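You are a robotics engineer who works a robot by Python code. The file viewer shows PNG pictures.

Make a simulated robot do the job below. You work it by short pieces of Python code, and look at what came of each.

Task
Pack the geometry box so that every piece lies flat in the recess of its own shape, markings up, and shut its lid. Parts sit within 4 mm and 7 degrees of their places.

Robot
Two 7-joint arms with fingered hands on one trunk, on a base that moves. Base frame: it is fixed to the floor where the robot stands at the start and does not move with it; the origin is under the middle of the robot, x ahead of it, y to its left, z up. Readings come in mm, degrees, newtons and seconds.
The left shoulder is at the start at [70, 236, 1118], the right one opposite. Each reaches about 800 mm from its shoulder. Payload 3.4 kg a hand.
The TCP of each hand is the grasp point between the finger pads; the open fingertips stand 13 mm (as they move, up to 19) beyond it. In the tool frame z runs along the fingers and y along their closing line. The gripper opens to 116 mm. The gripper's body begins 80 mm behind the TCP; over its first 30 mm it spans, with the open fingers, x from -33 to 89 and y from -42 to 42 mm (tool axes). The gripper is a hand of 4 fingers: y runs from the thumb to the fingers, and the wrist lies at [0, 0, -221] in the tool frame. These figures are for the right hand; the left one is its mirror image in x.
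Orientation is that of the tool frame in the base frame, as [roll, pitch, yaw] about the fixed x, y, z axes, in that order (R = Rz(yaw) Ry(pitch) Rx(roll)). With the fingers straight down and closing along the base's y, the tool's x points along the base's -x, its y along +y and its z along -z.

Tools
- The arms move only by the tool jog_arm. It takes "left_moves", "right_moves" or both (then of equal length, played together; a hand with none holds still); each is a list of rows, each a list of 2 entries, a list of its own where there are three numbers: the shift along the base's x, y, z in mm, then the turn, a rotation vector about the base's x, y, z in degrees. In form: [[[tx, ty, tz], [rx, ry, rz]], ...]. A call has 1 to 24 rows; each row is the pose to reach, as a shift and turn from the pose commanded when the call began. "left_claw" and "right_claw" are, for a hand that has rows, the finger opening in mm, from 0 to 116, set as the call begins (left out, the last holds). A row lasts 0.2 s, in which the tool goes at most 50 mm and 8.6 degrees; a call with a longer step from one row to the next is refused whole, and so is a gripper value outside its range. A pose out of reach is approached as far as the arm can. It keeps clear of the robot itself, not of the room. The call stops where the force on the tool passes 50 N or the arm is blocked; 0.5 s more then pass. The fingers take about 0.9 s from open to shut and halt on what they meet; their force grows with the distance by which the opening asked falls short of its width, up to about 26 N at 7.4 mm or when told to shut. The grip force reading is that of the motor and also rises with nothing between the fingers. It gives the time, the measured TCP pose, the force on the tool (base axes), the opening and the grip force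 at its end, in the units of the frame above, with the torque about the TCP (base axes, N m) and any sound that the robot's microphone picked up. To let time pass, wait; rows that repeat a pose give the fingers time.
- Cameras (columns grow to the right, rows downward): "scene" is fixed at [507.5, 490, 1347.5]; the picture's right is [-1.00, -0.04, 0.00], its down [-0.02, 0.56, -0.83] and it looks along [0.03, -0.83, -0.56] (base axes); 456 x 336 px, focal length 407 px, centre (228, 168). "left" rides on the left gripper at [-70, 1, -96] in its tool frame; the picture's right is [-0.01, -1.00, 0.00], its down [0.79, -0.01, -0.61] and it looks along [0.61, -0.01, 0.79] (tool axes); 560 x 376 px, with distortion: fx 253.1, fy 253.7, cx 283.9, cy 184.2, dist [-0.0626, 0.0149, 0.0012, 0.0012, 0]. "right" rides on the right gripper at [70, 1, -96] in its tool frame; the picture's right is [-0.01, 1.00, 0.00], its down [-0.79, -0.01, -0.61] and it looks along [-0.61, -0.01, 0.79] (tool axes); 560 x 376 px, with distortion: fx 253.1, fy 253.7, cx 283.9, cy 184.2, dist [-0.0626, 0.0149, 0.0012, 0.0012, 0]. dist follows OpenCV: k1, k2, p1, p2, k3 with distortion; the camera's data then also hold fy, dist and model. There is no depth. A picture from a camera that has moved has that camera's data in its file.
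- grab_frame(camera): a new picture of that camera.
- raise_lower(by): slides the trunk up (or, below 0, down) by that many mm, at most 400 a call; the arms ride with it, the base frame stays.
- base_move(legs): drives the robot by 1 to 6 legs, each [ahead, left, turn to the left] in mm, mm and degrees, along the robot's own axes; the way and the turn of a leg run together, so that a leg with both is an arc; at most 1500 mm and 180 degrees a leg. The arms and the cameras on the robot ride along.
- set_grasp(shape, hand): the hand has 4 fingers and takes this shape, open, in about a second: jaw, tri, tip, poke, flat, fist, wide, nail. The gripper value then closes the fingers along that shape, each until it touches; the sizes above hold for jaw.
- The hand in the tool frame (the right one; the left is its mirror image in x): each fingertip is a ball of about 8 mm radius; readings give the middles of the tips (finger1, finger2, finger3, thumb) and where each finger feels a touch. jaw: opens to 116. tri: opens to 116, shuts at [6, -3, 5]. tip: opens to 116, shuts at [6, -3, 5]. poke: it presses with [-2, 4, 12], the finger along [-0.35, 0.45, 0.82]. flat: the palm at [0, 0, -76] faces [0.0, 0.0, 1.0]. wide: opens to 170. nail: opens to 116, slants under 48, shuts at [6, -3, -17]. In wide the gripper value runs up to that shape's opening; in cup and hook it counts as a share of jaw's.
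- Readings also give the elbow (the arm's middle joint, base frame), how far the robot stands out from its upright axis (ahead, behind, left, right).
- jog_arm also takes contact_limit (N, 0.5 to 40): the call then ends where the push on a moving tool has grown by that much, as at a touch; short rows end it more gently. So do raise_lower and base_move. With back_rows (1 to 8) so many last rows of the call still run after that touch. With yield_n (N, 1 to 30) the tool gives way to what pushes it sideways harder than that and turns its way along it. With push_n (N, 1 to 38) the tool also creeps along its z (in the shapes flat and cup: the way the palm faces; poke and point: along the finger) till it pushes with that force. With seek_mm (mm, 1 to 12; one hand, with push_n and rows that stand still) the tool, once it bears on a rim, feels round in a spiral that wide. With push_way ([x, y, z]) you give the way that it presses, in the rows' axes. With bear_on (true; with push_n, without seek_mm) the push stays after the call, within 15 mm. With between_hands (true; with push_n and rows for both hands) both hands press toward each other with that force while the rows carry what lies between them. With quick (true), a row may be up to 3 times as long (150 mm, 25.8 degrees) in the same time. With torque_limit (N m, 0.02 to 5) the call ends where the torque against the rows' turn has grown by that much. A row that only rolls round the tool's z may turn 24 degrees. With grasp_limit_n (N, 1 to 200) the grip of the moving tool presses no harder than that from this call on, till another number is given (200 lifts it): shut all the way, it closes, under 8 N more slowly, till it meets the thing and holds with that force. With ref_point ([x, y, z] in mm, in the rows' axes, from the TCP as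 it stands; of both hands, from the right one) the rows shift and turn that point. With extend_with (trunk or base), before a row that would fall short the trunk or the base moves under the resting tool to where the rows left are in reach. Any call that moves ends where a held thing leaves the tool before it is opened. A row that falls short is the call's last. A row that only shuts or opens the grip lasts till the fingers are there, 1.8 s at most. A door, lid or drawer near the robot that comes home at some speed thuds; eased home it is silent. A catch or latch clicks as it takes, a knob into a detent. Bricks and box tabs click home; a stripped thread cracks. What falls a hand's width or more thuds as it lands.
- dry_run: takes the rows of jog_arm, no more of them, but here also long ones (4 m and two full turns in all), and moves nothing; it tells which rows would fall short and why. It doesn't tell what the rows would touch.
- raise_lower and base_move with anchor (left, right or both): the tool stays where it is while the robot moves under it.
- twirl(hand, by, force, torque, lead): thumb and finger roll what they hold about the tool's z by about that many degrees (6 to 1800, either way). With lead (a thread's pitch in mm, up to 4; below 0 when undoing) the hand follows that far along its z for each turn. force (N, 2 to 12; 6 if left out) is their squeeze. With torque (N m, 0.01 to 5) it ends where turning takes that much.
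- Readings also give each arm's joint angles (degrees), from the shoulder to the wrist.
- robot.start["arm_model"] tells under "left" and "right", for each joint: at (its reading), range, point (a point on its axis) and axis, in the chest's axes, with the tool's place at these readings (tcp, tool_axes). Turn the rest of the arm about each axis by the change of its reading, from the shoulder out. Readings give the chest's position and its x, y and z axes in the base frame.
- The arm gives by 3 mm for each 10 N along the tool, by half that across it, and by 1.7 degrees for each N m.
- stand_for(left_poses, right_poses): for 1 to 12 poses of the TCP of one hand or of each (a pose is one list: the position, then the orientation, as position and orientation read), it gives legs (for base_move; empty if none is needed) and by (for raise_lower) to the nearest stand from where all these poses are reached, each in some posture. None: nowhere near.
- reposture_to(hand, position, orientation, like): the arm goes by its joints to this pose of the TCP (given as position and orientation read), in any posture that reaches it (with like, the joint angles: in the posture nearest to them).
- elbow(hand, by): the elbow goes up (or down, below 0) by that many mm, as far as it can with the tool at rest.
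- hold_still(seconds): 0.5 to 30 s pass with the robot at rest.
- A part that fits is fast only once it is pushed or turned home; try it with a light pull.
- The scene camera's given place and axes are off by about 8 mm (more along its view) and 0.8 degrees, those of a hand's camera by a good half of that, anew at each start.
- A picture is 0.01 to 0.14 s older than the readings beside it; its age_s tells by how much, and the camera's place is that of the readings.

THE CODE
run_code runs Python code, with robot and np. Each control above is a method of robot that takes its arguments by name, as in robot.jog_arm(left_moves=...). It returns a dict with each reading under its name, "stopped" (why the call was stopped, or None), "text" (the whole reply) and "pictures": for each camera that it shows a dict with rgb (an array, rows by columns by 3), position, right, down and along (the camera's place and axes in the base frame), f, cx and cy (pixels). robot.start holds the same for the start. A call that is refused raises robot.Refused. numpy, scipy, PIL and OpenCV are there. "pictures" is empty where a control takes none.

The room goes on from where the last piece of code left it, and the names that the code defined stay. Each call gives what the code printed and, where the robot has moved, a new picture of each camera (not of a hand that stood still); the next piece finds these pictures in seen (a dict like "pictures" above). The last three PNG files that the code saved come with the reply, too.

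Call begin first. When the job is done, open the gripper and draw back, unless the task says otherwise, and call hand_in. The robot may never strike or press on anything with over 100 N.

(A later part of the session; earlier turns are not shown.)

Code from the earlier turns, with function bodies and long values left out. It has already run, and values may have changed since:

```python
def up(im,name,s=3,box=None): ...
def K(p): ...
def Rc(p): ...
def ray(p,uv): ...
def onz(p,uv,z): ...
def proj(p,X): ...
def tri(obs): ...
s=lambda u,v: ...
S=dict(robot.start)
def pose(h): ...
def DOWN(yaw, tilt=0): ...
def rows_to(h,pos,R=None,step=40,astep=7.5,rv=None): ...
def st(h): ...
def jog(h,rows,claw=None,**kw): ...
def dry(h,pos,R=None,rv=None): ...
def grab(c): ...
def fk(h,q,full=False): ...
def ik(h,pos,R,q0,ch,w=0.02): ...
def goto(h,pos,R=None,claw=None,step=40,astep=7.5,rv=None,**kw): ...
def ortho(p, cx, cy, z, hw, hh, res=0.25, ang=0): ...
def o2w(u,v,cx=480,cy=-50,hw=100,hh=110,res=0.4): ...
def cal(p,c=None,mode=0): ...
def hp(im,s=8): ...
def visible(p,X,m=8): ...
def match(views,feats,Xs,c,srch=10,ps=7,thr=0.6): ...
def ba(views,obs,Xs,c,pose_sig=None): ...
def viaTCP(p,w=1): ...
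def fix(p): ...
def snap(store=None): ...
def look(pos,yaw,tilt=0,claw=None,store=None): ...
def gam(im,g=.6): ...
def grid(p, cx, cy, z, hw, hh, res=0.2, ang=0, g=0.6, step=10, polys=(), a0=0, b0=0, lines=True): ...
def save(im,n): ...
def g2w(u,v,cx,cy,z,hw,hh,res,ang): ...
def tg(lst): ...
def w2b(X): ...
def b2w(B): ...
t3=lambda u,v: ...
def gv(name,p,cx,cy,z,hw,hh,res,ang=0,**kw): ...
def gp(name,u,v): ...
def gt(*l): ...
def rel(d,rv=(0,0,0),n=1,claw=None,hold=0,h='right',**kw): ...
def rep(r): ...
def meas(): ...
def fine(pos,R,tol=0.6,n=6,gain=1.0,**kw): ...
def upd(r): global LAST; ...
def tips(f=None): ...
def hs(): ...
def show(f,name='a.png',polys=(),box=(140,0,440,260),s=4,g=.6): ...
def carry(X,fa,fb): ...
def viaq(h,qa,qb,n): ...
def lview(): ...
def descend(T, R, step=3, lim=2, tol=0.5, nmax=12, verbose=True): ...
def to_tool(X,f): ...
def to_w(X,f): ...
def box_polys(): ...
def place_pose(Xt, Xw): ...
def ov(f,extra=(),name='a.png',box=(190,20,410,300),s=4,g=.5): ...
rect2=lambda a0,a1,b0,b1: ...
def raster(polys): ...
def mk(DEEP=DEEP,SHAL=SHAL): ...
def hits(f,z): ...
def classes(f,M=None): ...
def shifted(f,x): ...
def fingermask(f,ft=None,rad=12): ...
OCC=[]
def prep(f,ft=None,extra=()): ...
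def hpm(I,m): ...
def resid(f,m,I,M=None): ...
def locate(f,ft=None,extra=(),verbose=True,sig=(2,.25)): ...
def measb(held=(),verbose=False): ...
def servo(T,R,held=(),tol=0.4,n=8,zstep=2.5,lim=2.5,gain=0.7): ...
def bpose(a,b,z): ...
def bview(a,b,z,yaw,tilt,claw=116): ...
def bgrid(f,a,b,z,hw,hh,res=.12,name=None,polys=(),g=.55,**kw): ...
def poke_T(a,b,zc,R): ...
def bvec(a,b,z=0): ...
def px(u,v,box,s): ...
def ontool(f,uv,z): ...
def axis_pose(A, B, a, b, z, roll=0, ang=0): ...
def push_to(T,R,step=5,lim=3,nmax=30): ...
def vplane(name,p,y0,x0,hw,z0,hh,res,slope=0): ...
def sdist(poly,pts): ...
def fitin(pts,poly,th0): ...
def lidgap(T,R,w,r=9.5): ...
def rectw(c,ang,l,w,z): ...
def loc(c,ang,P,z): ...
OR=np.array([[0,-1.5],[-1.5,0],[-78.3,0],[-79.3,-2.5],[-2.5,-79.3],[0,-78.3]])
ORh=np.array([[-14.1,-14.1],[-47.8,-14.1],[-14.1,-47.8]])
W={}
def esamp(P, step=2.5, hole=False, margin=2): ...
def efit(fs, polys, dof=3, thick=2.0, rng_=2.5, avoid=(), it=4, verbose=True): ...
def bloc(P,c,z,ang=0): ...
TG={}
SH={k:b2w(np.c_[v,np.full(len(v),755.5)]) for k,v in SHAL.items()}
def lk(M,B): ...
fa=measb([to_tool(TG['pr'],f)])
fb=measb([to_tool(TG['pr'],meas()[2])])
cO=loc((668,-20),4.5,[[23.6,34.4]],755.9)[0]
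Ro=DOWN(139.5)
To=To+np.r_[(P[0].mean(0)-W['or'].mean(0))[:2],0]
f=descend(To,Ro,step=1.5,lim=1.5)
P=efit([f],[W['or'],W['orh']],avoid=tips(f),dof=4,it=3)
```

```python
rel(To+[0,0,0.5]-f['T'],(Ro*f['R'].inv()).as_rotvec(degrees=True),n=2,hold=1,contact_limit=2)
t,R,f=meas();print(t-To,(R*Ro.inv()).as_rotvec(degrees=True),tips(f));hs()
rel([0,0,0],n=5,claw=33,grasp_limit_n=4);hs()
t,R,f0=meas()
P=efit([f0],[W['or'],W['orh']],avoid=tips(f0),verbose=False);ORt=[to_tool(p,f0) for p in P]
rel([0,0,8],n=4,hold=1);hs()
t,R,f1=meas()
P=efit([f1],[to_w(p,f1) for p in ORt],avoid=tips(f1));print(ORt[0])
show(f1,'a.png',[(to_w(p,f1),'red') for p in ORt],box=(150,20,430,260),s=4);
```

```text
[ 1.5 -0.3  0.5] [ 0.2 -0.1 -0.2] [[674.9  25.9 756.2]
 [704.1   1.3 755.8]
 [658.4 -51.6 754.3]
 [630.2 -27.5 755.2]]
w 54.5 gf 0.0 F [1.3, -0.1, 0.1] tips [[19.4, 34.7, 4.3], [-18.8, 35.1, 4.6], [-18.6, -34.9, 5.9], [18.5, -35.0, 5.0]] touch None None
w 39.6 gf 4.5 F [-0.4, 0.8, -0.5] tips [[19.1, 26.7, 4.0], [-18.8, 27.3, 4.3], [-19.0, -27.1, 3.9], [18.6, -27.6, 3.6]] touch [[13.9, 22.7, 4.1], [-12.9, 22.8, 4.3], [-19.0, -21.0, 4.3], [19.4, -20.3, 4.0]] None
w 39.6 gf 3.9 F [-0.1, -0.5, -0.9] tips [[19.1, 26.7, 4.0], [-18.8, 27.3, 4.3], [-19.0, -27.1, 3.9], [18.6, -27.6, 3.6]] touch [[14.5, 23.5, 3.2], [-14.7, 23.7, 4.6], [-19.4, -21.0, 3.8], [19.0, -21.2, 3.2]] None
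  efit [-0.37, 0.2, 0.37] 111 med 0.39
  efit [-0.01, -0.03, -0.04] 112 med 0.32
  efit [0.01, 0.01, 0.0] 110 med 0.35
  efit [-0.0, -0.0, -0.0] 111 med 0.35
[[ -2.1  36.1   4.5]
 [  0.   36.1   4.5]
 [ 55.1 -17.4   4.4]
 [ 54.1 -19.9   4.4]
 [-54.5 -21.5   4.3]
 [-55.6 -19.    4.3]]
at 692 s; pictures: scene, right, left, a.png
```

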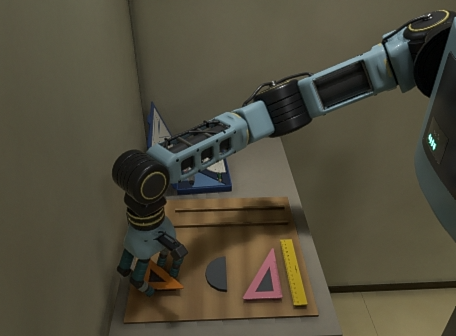

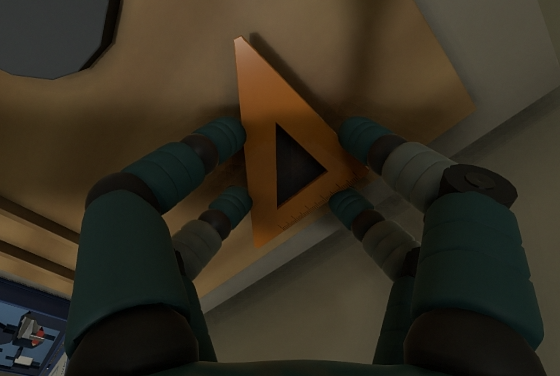

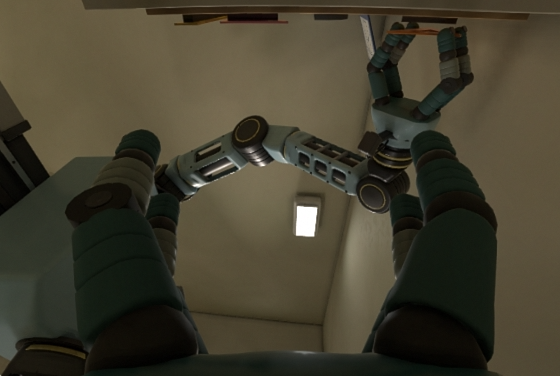

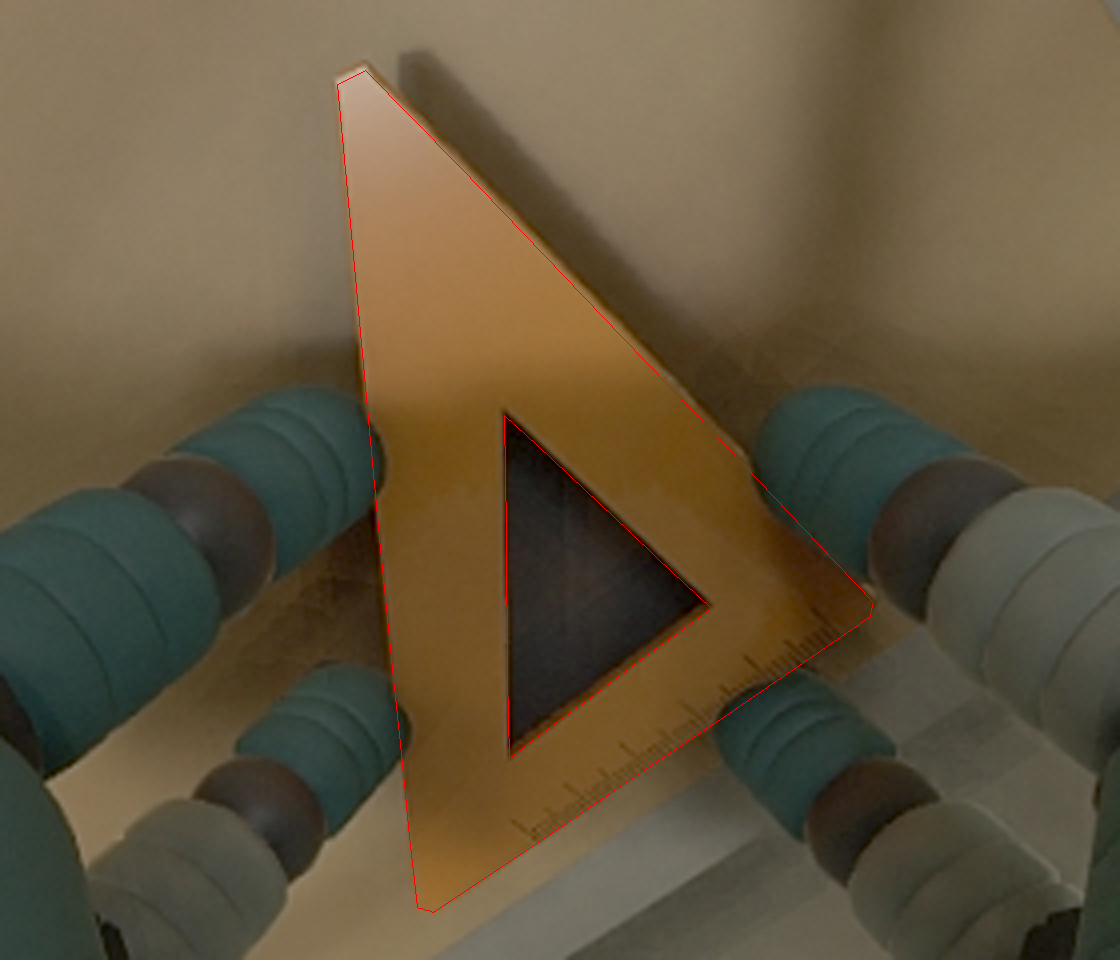

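```python
for p in ORt: p[:,2]=3.4
TG['or']=bloc(OR,(31.47,109.37),754.3);TG['orh']=bloc(ORh,(31.47,109.37),754.3)
Tq,Rq=place_pose(ORt[0],TG['or']+[0,0,13]);print(w2b(Tq),lidgap(Tq,Rq,65),w2b(Tq+Rq.apply(np.array(S['right_fingertips']))))
rel([-10,-5,45],n=4)
goto('right',Tq+[0,0,40],Rq,step=25,astep=4)
hs()
f=measb([ORt[0]],True);print(f['T']-Tq)
P=efit([f],[to_w(p,f) for p in ORt],avoid=tips(f),dof=4);print(to_tool(P[0],f))
P=efit([f],[to_w(p,f) for p in ORt],avoid=tips(f));print(to_tool(P[0],f))
show(f,'a.png',[(p,'red') for p in P]+[(v,'cyan') for v in SH.values()],box=(170,0,430,260),s=4);
```

```text
[  4.8  83.4 770.7] 25.029654335469054 [[  9.7 115.9 766.7]
 [ 37.3  89.9 766.4]
 [ -0.4  50.8 766.8]
 [-27.7  76.6 767.1]]
w 39.5 gf 3.4 F [0.2, -0.2, -0.1] tips [[19.1, 26.7, 4.0], [-18.8, 27.3, 4.3], [-19.0, -27.1, 3.9], [18.6, -27.6, 3.6]] touch [[14.1, 22.7, 3.9], [-13.9, 23.4, 3.6], [-18.6, -20.7, 3.7], [18.2, -21.7, 4.4]] None
locate [-0.8  0.2  0.5 -0.   0.   0.1] rms 0.094 n 5849
[-0.7 -0.2 39.6]
  efit [-1.26, 0.58, 0.01, 0.65] 112 med 0.29
  efit [-0.01, -0.01, -0.03, 0.06] 110 med 0.29
  efit [0.04, -0.01, 0.02, -0.07] 111 med 0.28
  efit [0.0, -0.0, -0.01, 0.0] 111 med 0.29
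[[ -0.8  35.8   2.8]
 [  1.3  35.9   2.8]
 [ 56.4 -17.6   2.8]
 [ 55.4 -20.1   2.8]
 [-53.2 -21.7   2.8]
 [-54.3 -19.3   2.8]]
  efit [-0.98, 0.45, 0.18] 112 med 0.55
  efit [0.02, 0.01, 0.09] 110 med 0.53
  efit [0.02, -0.0, -0.04] 111 med 0.49
  efit [0.01, -0.01, -0.01] 111 med 0.51
[[ -0.9  35.9   3.4]
 [  1.2  36.    3.4]
 [ 56.1 -17.8   3.4]
 [ 55.  -20.2   3.4]
 [-53.6 -21.4   3.4]
 [-54.6 -19.    3.4]]
at 697 s; pictures: scene, right, left, a.png
```

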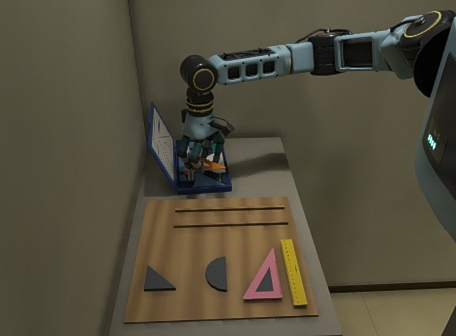

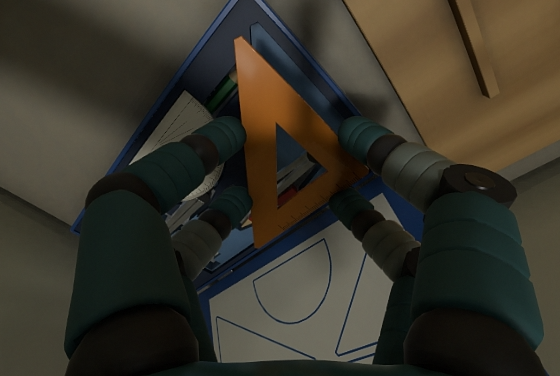

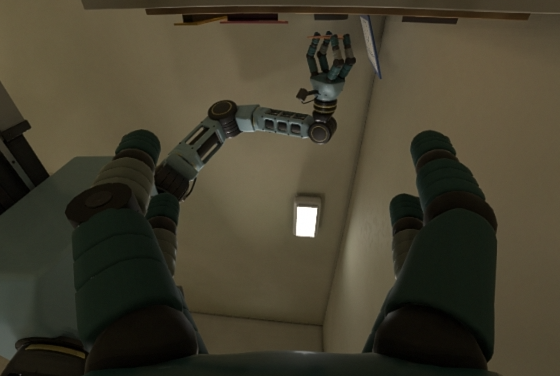

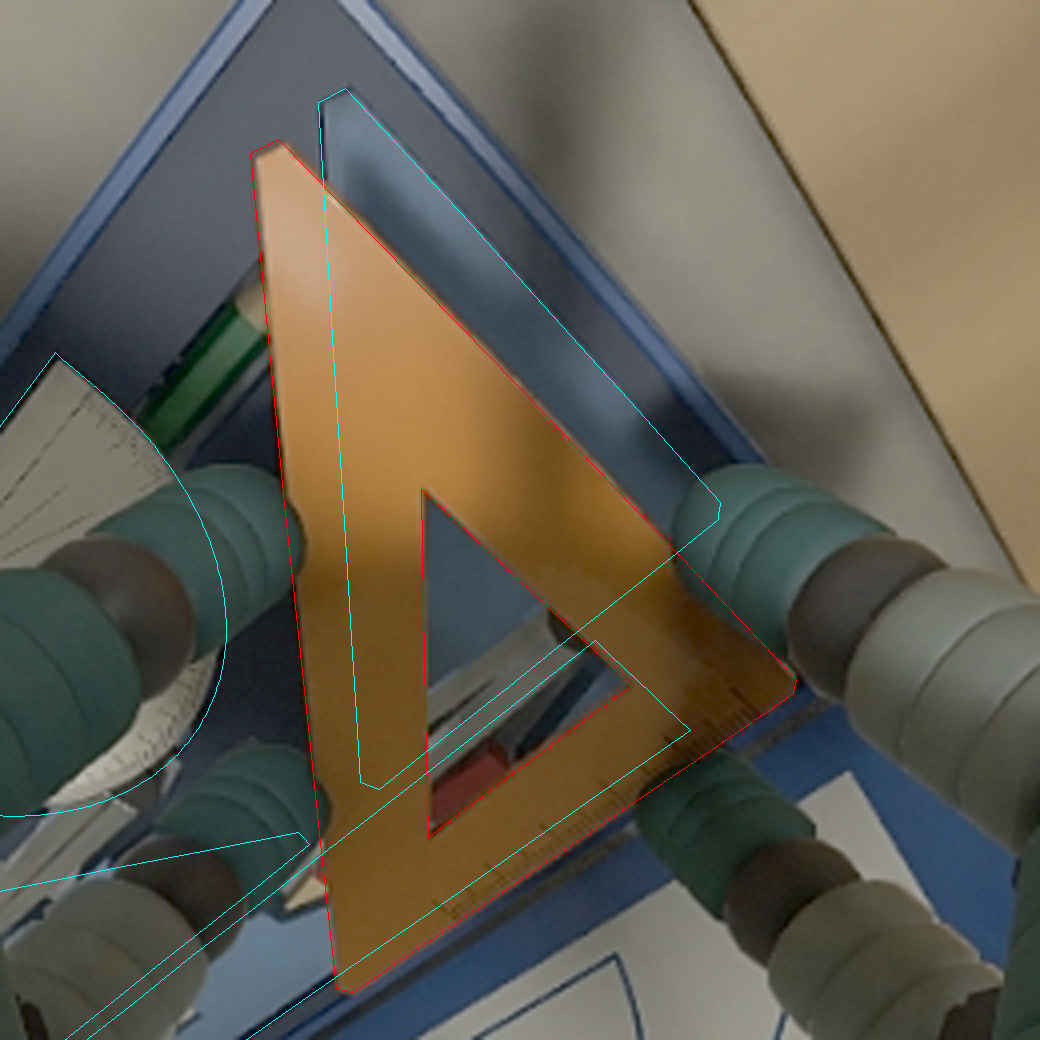

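```python
ORt=[to_tool(p,f)-[0.15,0,0] for p in P]
Tq,Rq=place_pose(ORt[0],TG['or']+[0,0,12])
rel(Tq+[0,0,12]-f['T'],(Rq*f['R'].inv()).as_rotvec(degrees=True),n=4,hold=1)
f=servo(Tq+[0,0,8],Rq,[ORt[0]],n=2)
f=servo(Tq,Rq,[ORt[0]],zstep=3,lim=1.5)
hs()
P=efit([f],[to_w(p,f) for p in ORt],avoid=tips(f),verbose=False)
print(w2b(P[0])-w2b(TG['or']),w2b(tips(f)))
show(f,'a.png',[(to_w(p,f),'red') for p in ORt]+[(v,'cyan') for v in SH.values()],box=(170,0,430,260),s=4);
```

```text
err [0.5 0.2 4.4] [-0.1 -0.1  0. ]
  err [0.2 3.8 2.2] [-0.2 -0.2  0.1]
  err [ 0.2 -0.3 -0.4] [ 0.3 -0.1  0.1]
  err [ 0.1 -0.3  7.6] [ 0.3 -0.1  0.1]
  err [-0.  -1.1  5.4] [0.3 0.4 0.1]
  err [-0.1 -0.2  2.1] [-0.2 -0.   0.1]
STOP stopped in row 2 (right hand): the force on the tool changed by as much as was asked; the commanded pose now lies on the row's line, as far along as the tool got [0.4, 0.8, 0.0] [[13.9, 23.2, 4.1], [-13.2, 23.2, 4.2], [-19.8, -21.3, 4.6], [19.2, -21.0, 3.8]]
  err [-0.4  0.1  1.9]
w 39.5 gf 4.2 F [0.4, 0.8, 0.0] tips [[19.1, 26.7, 4.0], [-18.8, 27.3, 4.3], [-19.0, -27.1, 3.9], [18.6, -27.6, 3.6]] touch [[13.9, 23.2, 4.1], [-13.2, 23.2, 4.2], [-19.8, -21.3, 4.6], [19.2, -21.0, 3.8]] stopped in row 2 (right hand): the force on the tool changed by as much as was asked; the commanded pose now lies on the row's line, as far along as the tool got
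[[-0.2  0.2 13.8]
 [-0.2  0.2 13.8]
 [-0.2 -0.1 13.8]
 [-0.2 -0.1 13.8]
 [ 0.   0.2 14.1]
 [ 0.   0.2 14.1]] [[ 10.1 115.5 767.5]
 [ 37.7  89.5 767.3]
 [ -0.2  50.4 767.8]
 [-27.4  76.3 768. ]]
at 702 s; pictures: scene, right, a.png
```

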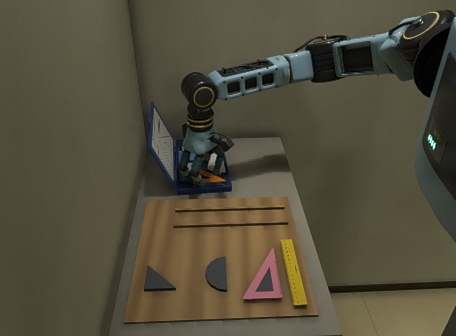

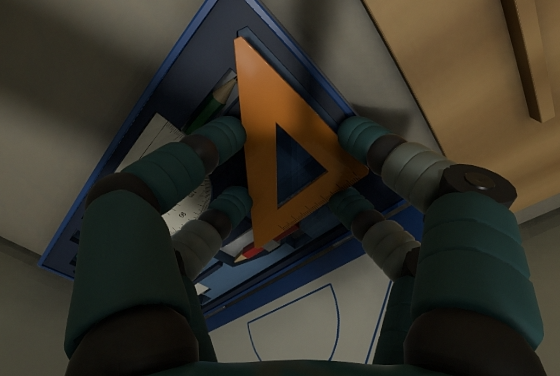

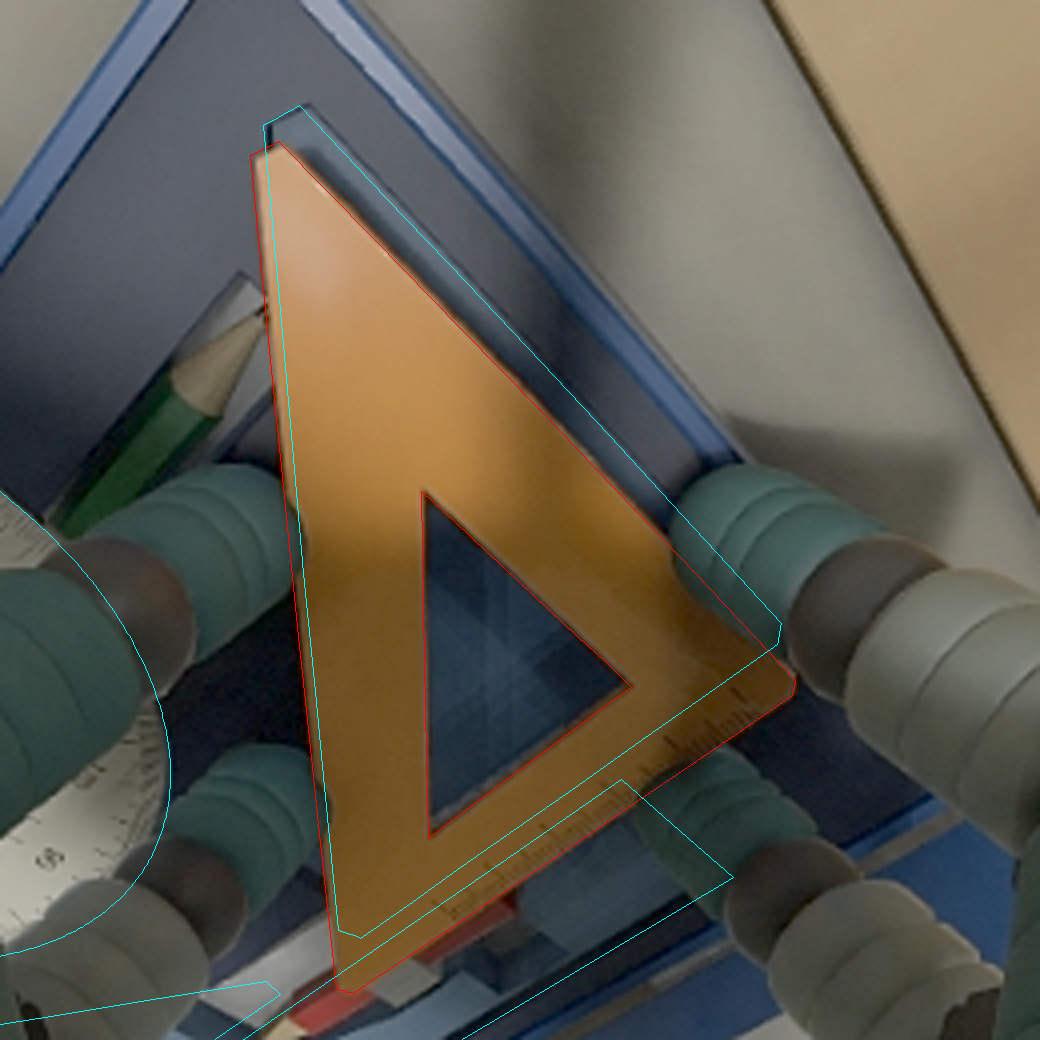

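```python
rel([0,0,0],n=3,claw=62);hs()
fa=measb([to_tool(TG['or'],f)])
rel([0,0,30],n=3,hold=1)
fb=measb([to_tool(TG['or'],meas()[2])])
show(fa,'a.png',[(TG['or'],'red'),(TG['orh'],'red')]+[(v,'cyan') for v in SH.values()],box=(170,0,430,260),s=4);
save(bgrid(fb,-8,72,754.3,52,52,res=.1,polys=[(TG['or'],'red')]),'b.png')
```

```text
w 60.9 gf 0.1 F [0.7, -0.4, 0.0] tips [[18.8, 38.8, 5.1], [-18.4, 39.1, 5.2], [-19.8, -39.0, 4.7], [18.8, -38.8, 3.6]] touch None None
at 705 s; pictures: scene, right, a.png, b.png
```

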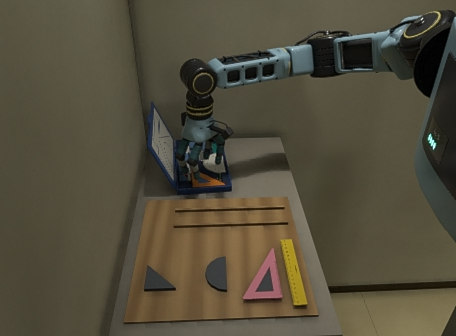

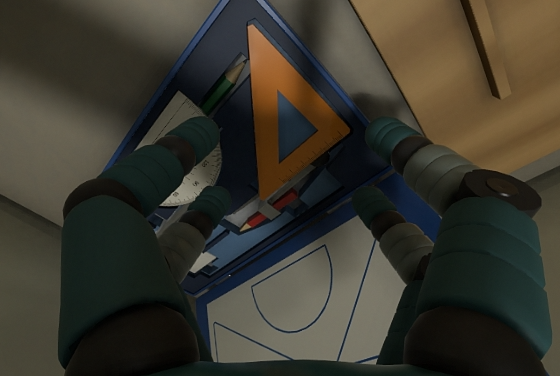

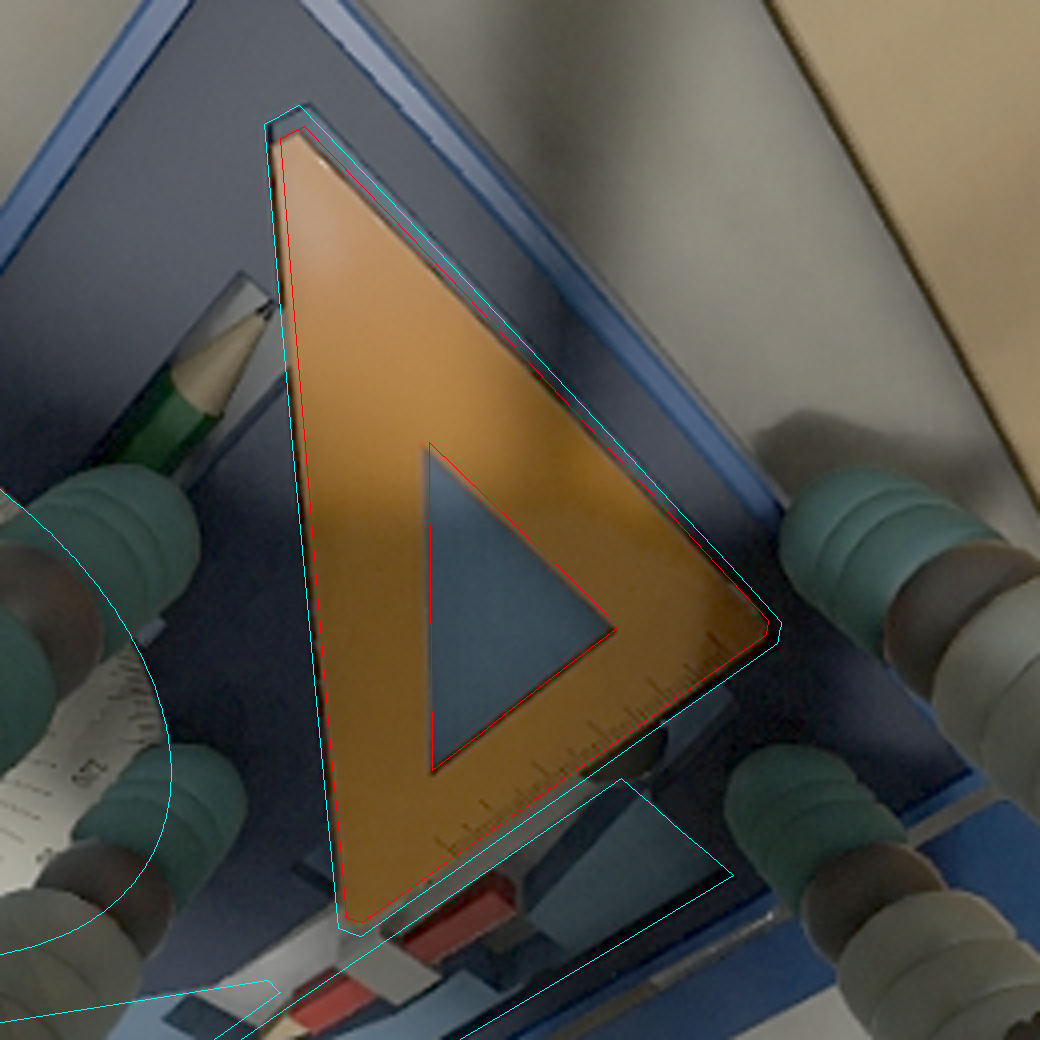

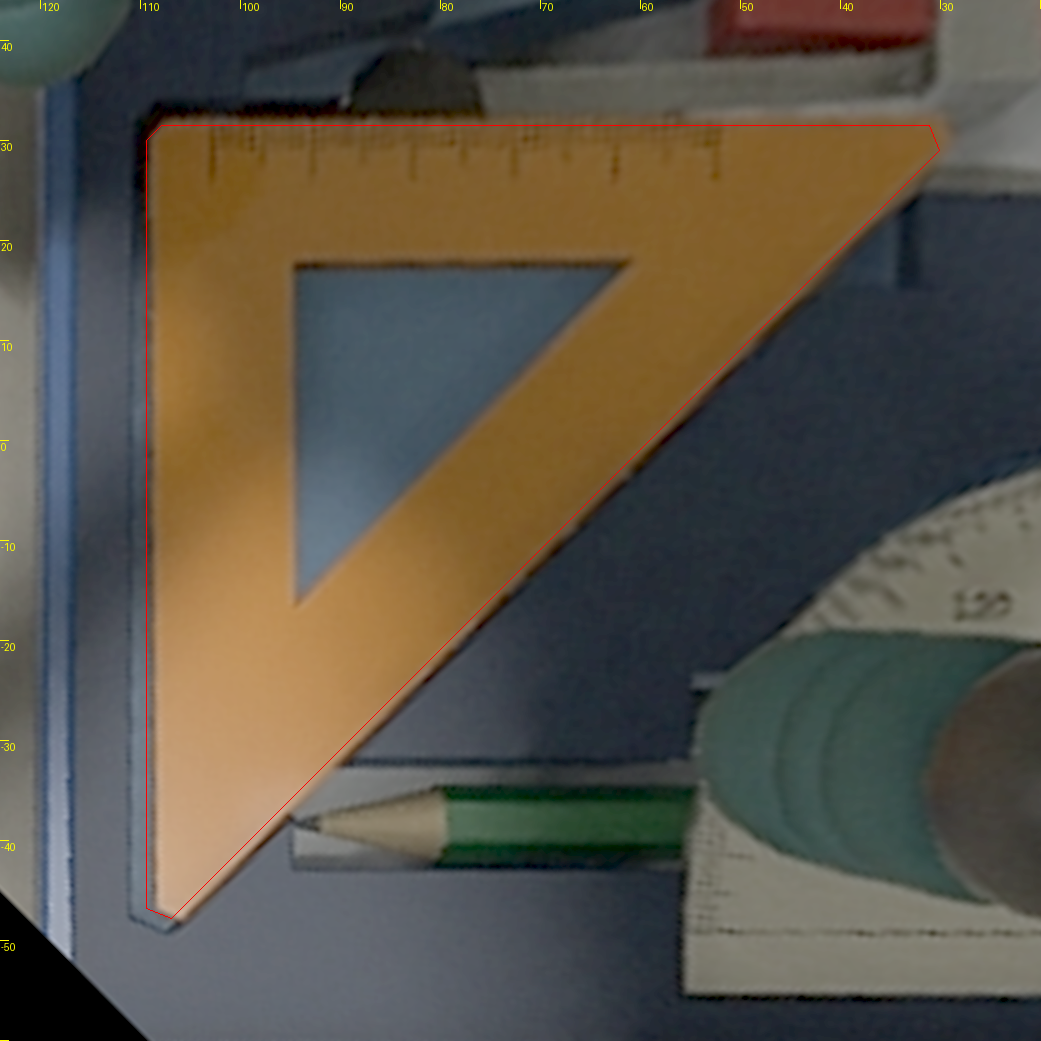

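```python
OCC.append(TG['or'])
L=lambda a,b,z:loc((445,-46),4.5,[[a,b]],z)[0]
Rr=DOWN(94.5)
goto('right',np.array([560,-230,830]),DOWN(115),claw=40)
goto('right',L(-40.75,15,810),Rr)
goto('right',L(-40.75,15,778),Rr,step=15)
f=fine(L(-40.75,15,775),Rr,gain=.8)
hs();print(S['right_joint angles'],[ (j['range']) for j in robot.start['arm_model']['right']['joints']] if 'joints' in robot.start['arm_model']['right'] else '')
P=efit([f],[W['pk'],W['pkh']],avoid=tips(f),it=2);Q=efit([f],[W['ru']],avoid=tips(f),it=2)
show(f,'a.png',[(W[k],'cyan') for k in('pk','pkh','ru')],box=(180,0,480,280),s=4);
```

```text
fine 2 err [-0.6  0.3  0.1] [0.2 0.  0.1] F [-0.8, 0.2, -0.4] 
w 40.5 gf 0.0 F [-0.8, 0.2, -0.4] tips [[19.3, 28.1, 3.6], [-19.3, 28.1, 3.3], [-19.5, -28.3, 4.0], [19.3, -28.2, 5.0]] touch None None
[45.6, 34.6, -79.4, 128.7, 51.6, -98.9, 82.9] 
  efit [-0.47, -0.12, 0.28] 170 med 0.43
  efit [-0.01, 0.0, -0.01] 163 med 0.37
  efit [-0.47, 1.71, 0.13] 130 med 0.45
  efit [-0.12, 0.65, 0.1] 135 med 0.44
at 711 s; pictures: scene, right, a.png
```

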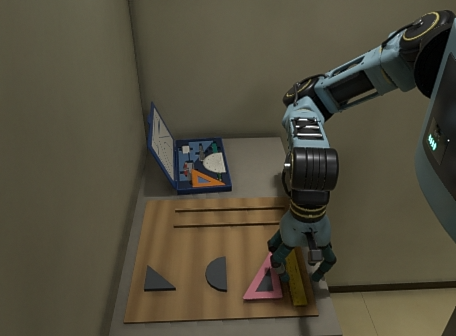

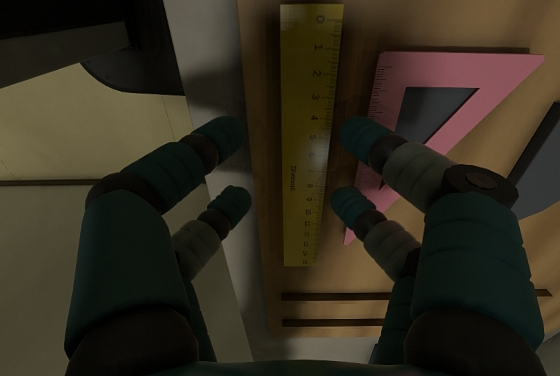

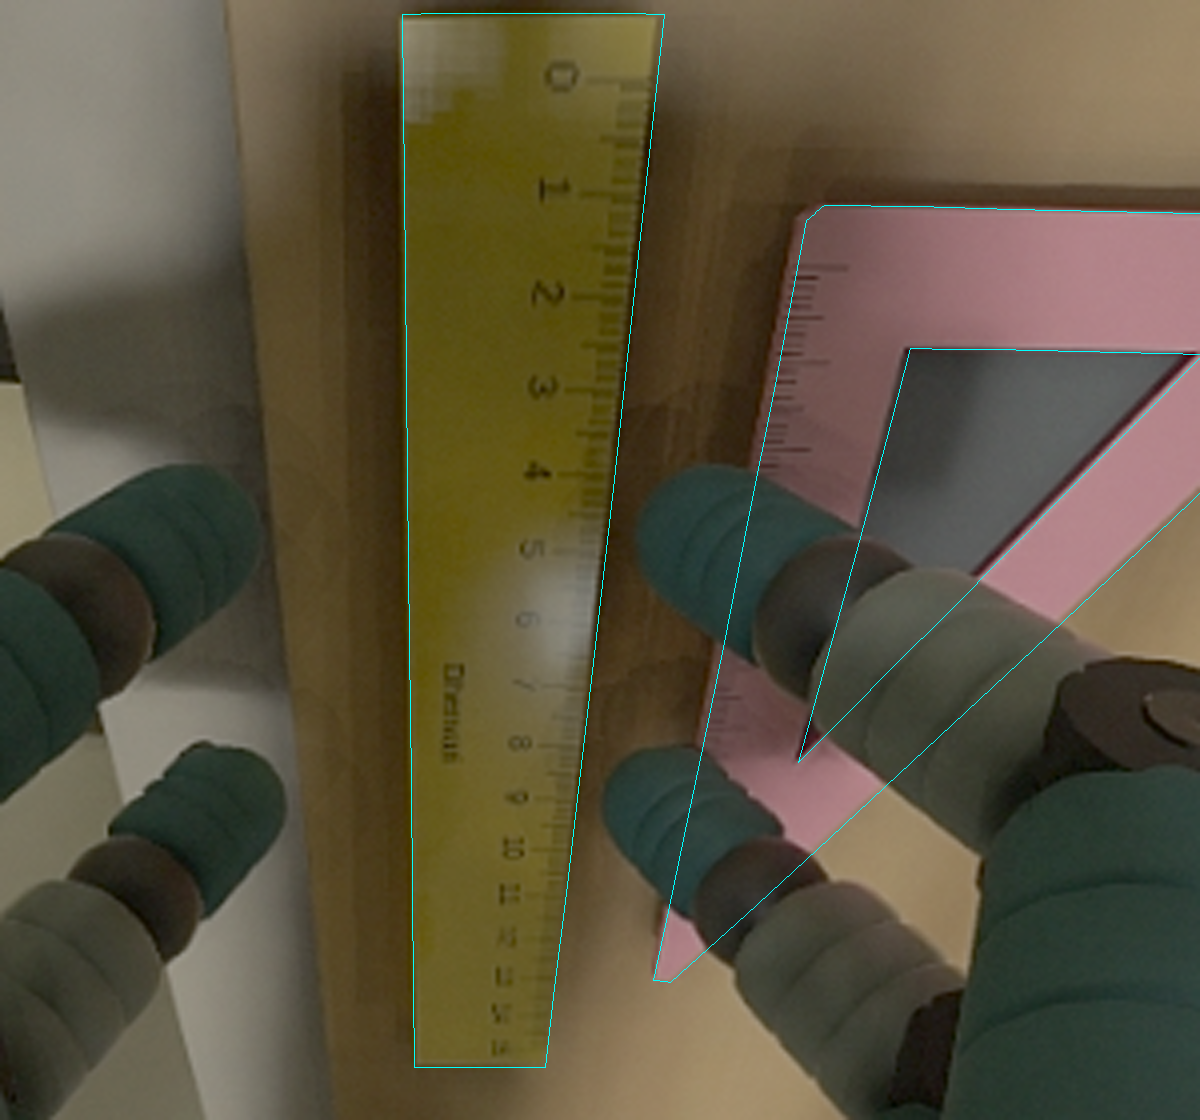

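```python
f=descend(L(-41.6,15,766.5),Rr,step=3)
f=fine(L(-41.6,15,766),Rr,gain=.7,tol=.5,n=3,contact_limit=2)
f=descend(L(-41.6,15,763.3),Rr,step=1.5,lim=2)
hs();print(tips(f))
f=push_to(L(-35,15,763.0),Rr,step=3,lim=3);hs();print(tips(f))
rel(L(-38,15,775)-f['T'],n=3,hold=1)
f=fine(L(-33.4,0,776),Rr,gain=.8,n=2)
P=efit([f],[W['pk']+L(5,0,0)-L(0,0,0),W['pkh']+L(5,0,0)-L(0,0,0)],avoid=tips(f),rng_=3.5)
show(f,'a.png',[(W[k],'cyan') for k in('pk','ru')]+[(p,'red') for p in P],box=(180,0,480,280),s=4);
```

```text
descend 4 err [0.9 0.7 0.5] None [0.1, 0.0, -0.2] None
fine 3 err [ 1.  -0.6  0.8] [ 0.  -0.1 -0.3] F [0.5, -0.1, -0.2] 
descend 2 err [-1.2 -1.  -0.7] None [0.0, 0.3, -0.2] None
w 40.5 gf 0.1 F [0.0, 0.3, -0.2] tips [[19.3, 28.1, 3.6], [-19.3, 28.1, 3.3], [-19.5, -28.3, 4.0], [19.3, -28.2, 5.0]] touch None None
[[427.5 -13.7 759. ]
 [430.7 -52.2 759.4]
 [374.5 -57.1 758.6]
 [371.4 -18.4 757.6]]
w 40.5 gf 0.0 F [-0.7, 0.0, 0.0] tips [[19.3, 28.1, 3.6], [-19.3, 28.1, 3.3], [-19.5, -28.3, 4.0], [19.3, -28.2, 5.0]] touch None None
[[435.5 -11.7 759.3]
 [438.6 -50.2 759.7]
 [382.4 -55.  759.1]
 [379.4 -16.3 758. ]]
fine 2 err [-0.5 -0.3  0.4] [ 0.3 -0.3  0.2] F [-0.2, 0.1, -0.3] 
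  efit [0.39, -1.05, 0.12] 151 med 0.34
  efit [-0.01, 0.0, -0.02] 151 med 0.36
  efit [-0.01, -0.03, 0.05] 165 med 0.19
  efit [0.0, 0.0, -0.0] 165 med 0.18
at 722 s; pictures: scene, right, a.png
```

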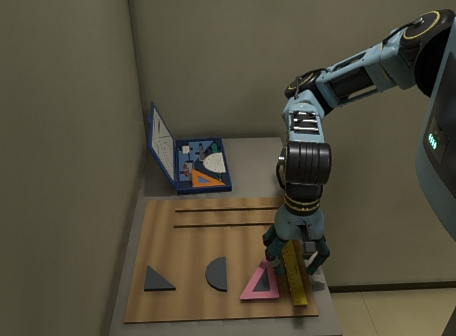

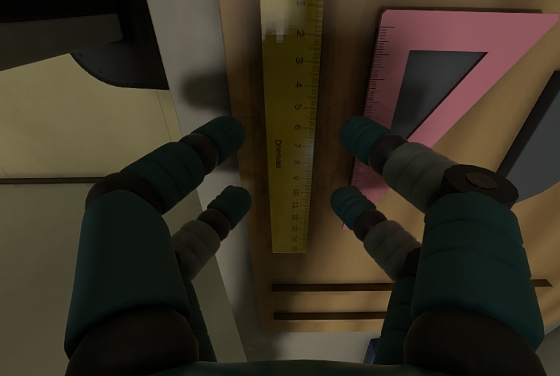

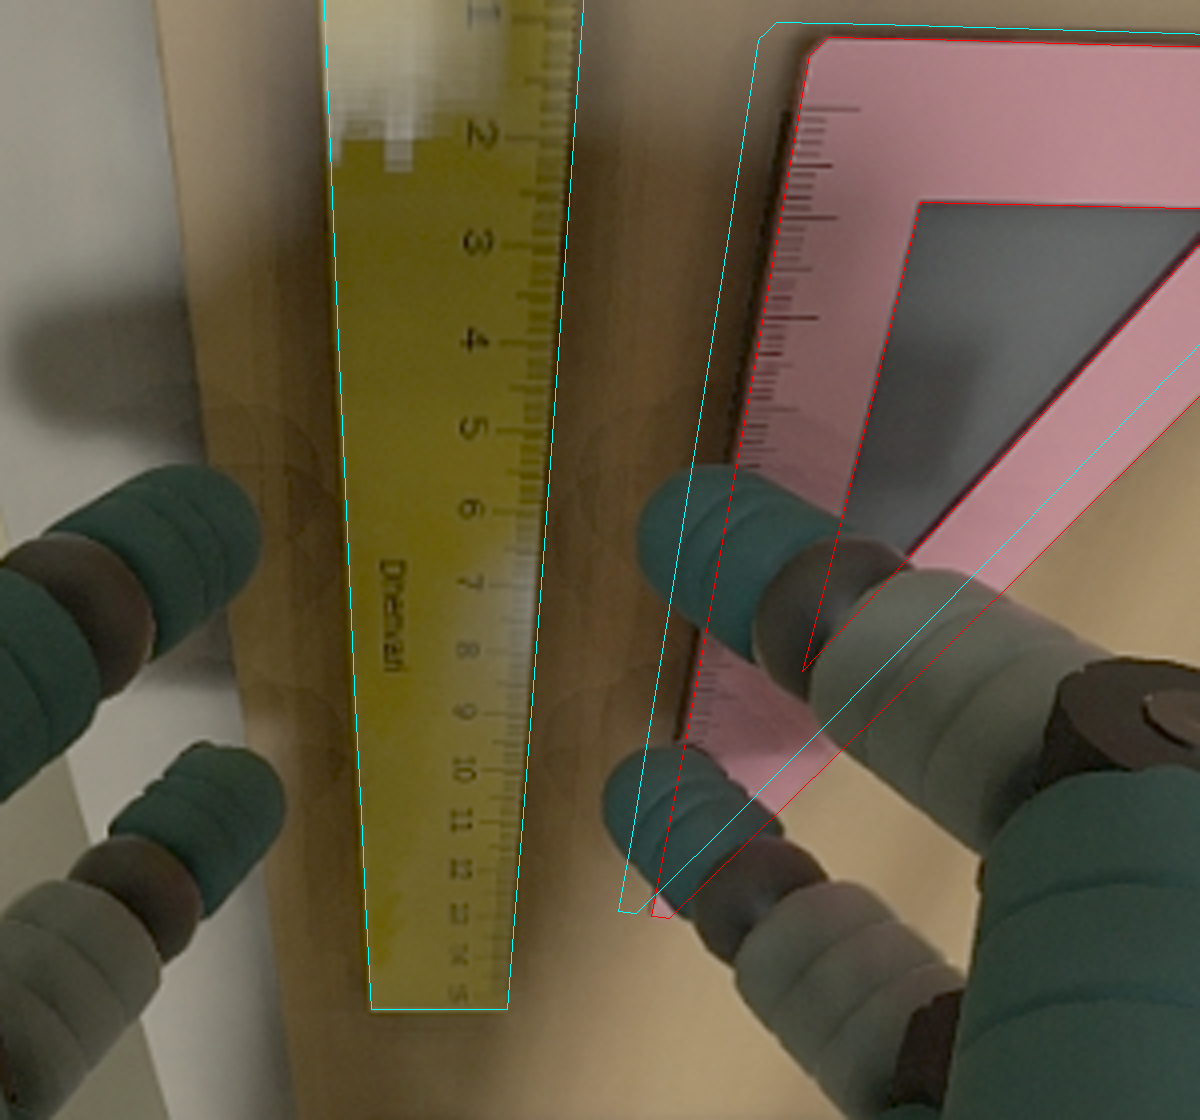

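```python
W['pk'],W['pkh']=P
rel([0,0,0],n=3,claw=29)
Tr=L(-33.7,0,759.6)
f=descend(Tr+[0,0,5],Rr,step=3)
f=fine(Tr+[0,0,5],Rr,gain=.6,tol=.6,n=3,contact_limit=2)
f=descend(Tr,Rr,step=1.5,lim=2)
hs();print(tips(f))
print(to_tool(W['ru'],f))
show(f,'a.png',[(W[k],'cyan') for k in('pk','ru')],box=(180,0,480,280),s=4);
```

```text
descend 5 err [ 0.4  0.9 -1.7] None [-0.2, -0.4, 0.7] None
fine 3 err [-0.6 -1.5 -0.6] [-0.2 -0.2  0.2] F [-0.2, -1.0, -0.3] 
descend 3 err [-0.4  0.4  0. ] None [0.0, -0.5, -0.8] None
w 28.4 gf 0.0 F [0.0, -0.5, -0.8] tips [[18.9, 22.2, 5.1], [-19.1, 21.5, 5.0], [-18.5, -21.7, 5.0], [19.1, -22.7, 4.7]] touch None None
[[431.7 -27.8 754.4]
 [433.8 -65.8 754.7]
 [390.7 -68.4 754.8]
 [386.9 -30.9 754.9]]
[[ 79.7  12.4   3.3]
 [-80.5  13.2   4.2]
 [-80.6 -11.    4.2]
 [ 79.6 -11.8   3.3]]
at 731 s; pictures: scene, right, left, a.png
```

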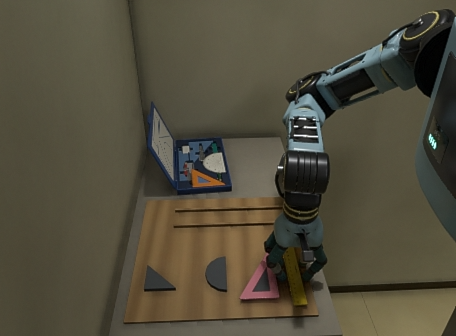

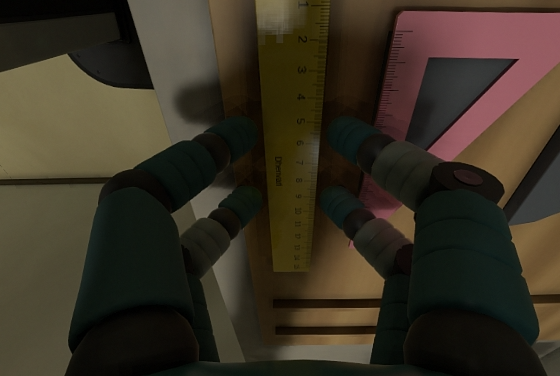

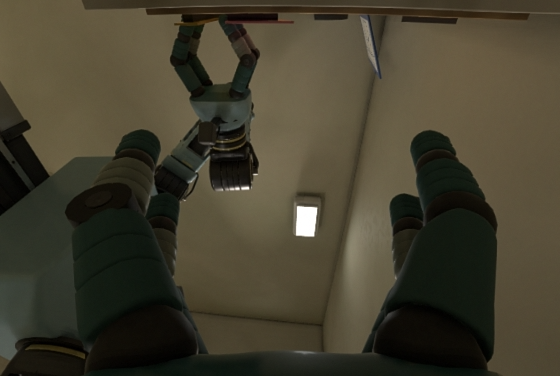

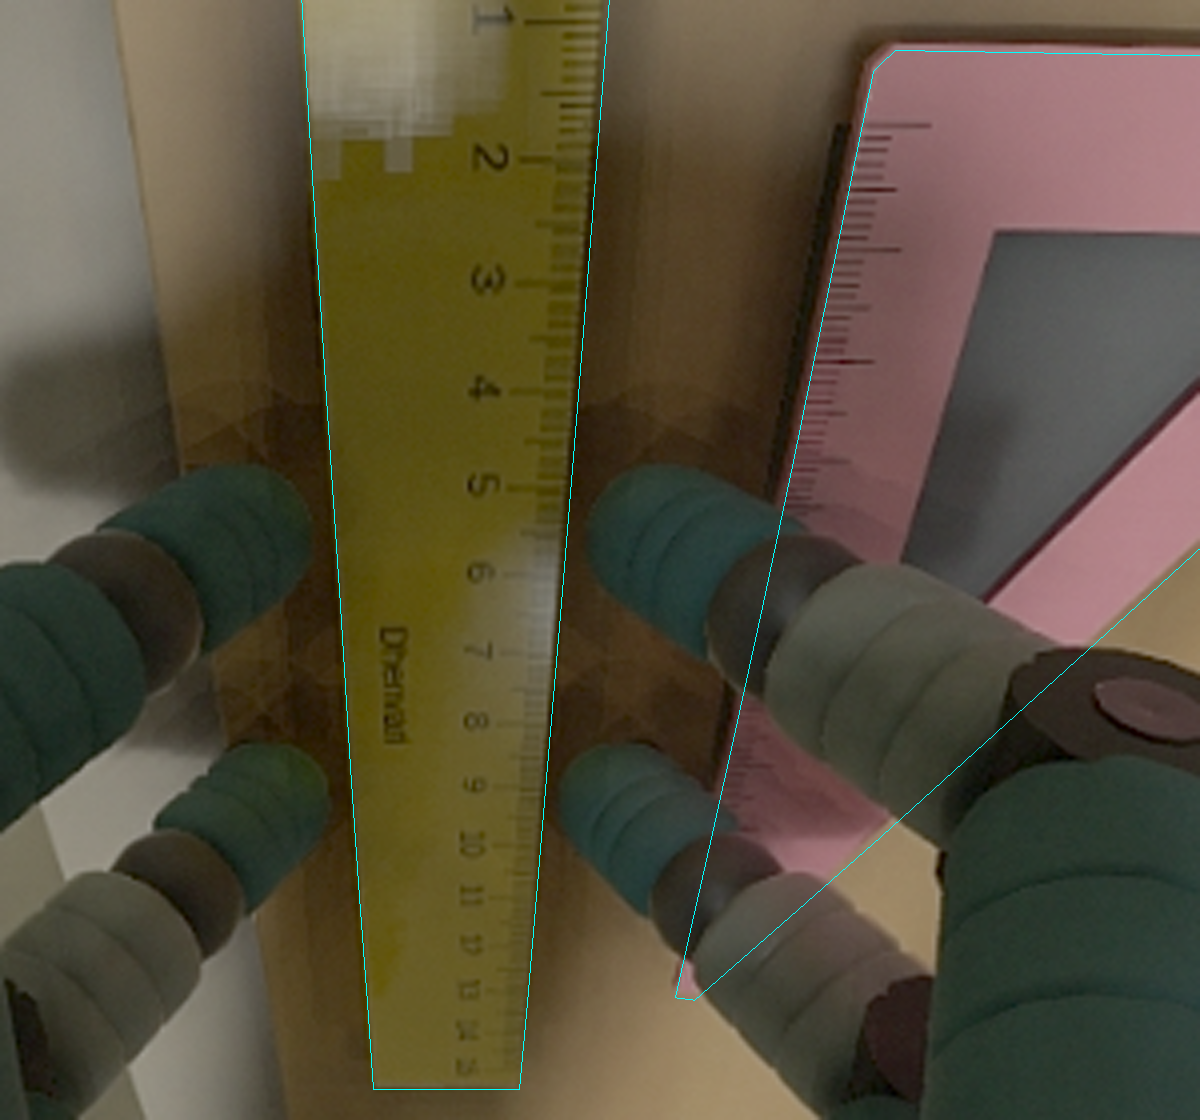

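```python
rel([0,0,0],n=5,claw=16,grasp_limit_n=4);hs()
t,R,f0=meas();RUt=to_tool(W['ru'],f0)
rel([0,0,8],n=4,hold=1);hs()
rel([0,0,35],n=4,hold=1);hs()
t,R,f1=meas()
def ticks(Rt):
    # cm marks along the +y edge
    e=(Rt[1]-Rt[0])/160.2;n=(Rt[3]-Rt[0])/24.2
    return [np.array([Rt[0]+e*(5.1+10*i),Rt[0]+e*(5.1+10*i)+n*3]) for i in range(16)]
show(f1,'a.png',[(to_w(RUt,f1),'red')]+[(to_w(k,f1),'red') for k in ticks(RUt)],box=(220,0,360,290),s=4);print(RUt)
```

```text
w 20.4 gf 4.0 F [0.2, -0.2, -0.1] tips [[19.5, 18.1, 5.1], [-20.0, 18.2, 5.3], [-18.2, -18.5, 5.5], [19.0, -18.3, 5.4]] touch [[19.4, 12.2, 4.7], [-18.5, 11.6, 4.7], [-19.2, -11.8, 3.9], [19.6, -12.3, 5.1]] None
w 20.4 gf 3.7 F [0.1, -0.4, -0.1] tips [[19.5, 18.1, 5.1], [-20.0, 18.2, 5.3], [-18.2, -18.5, 5.5], [19.0, -18.3, 5.4]] touch [[19.4, 12.4, 4.7], [-18.8, 11.7, 4.3], [-19.4, -11.8, 4.8], [19.2, -12.2, 5.4]] None
w 20.5 gf 4.1 F [0.1, -0.1, -0.1] tips [[19.5, 18.1, 5.1], [-20.0, 18.2, 5.3], [-18.2, -18.5, 5.5], [19.0, -18.3, 5.4]] touch [[18.7, 11.9, 5.2], [-19.5, 11.5, 5.5], [-18.4, -11.6, 5.2], [18.6, -12.0, 5.7]] None
[[ 79.7  12.3   3.3]
 [-80.5  13.1   4.2]
 [-80.6 -11.1   4.2]
 [ 79.6 -11.9   3.3]]
at 736 s; pictures: scene, right, left, a.png
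```

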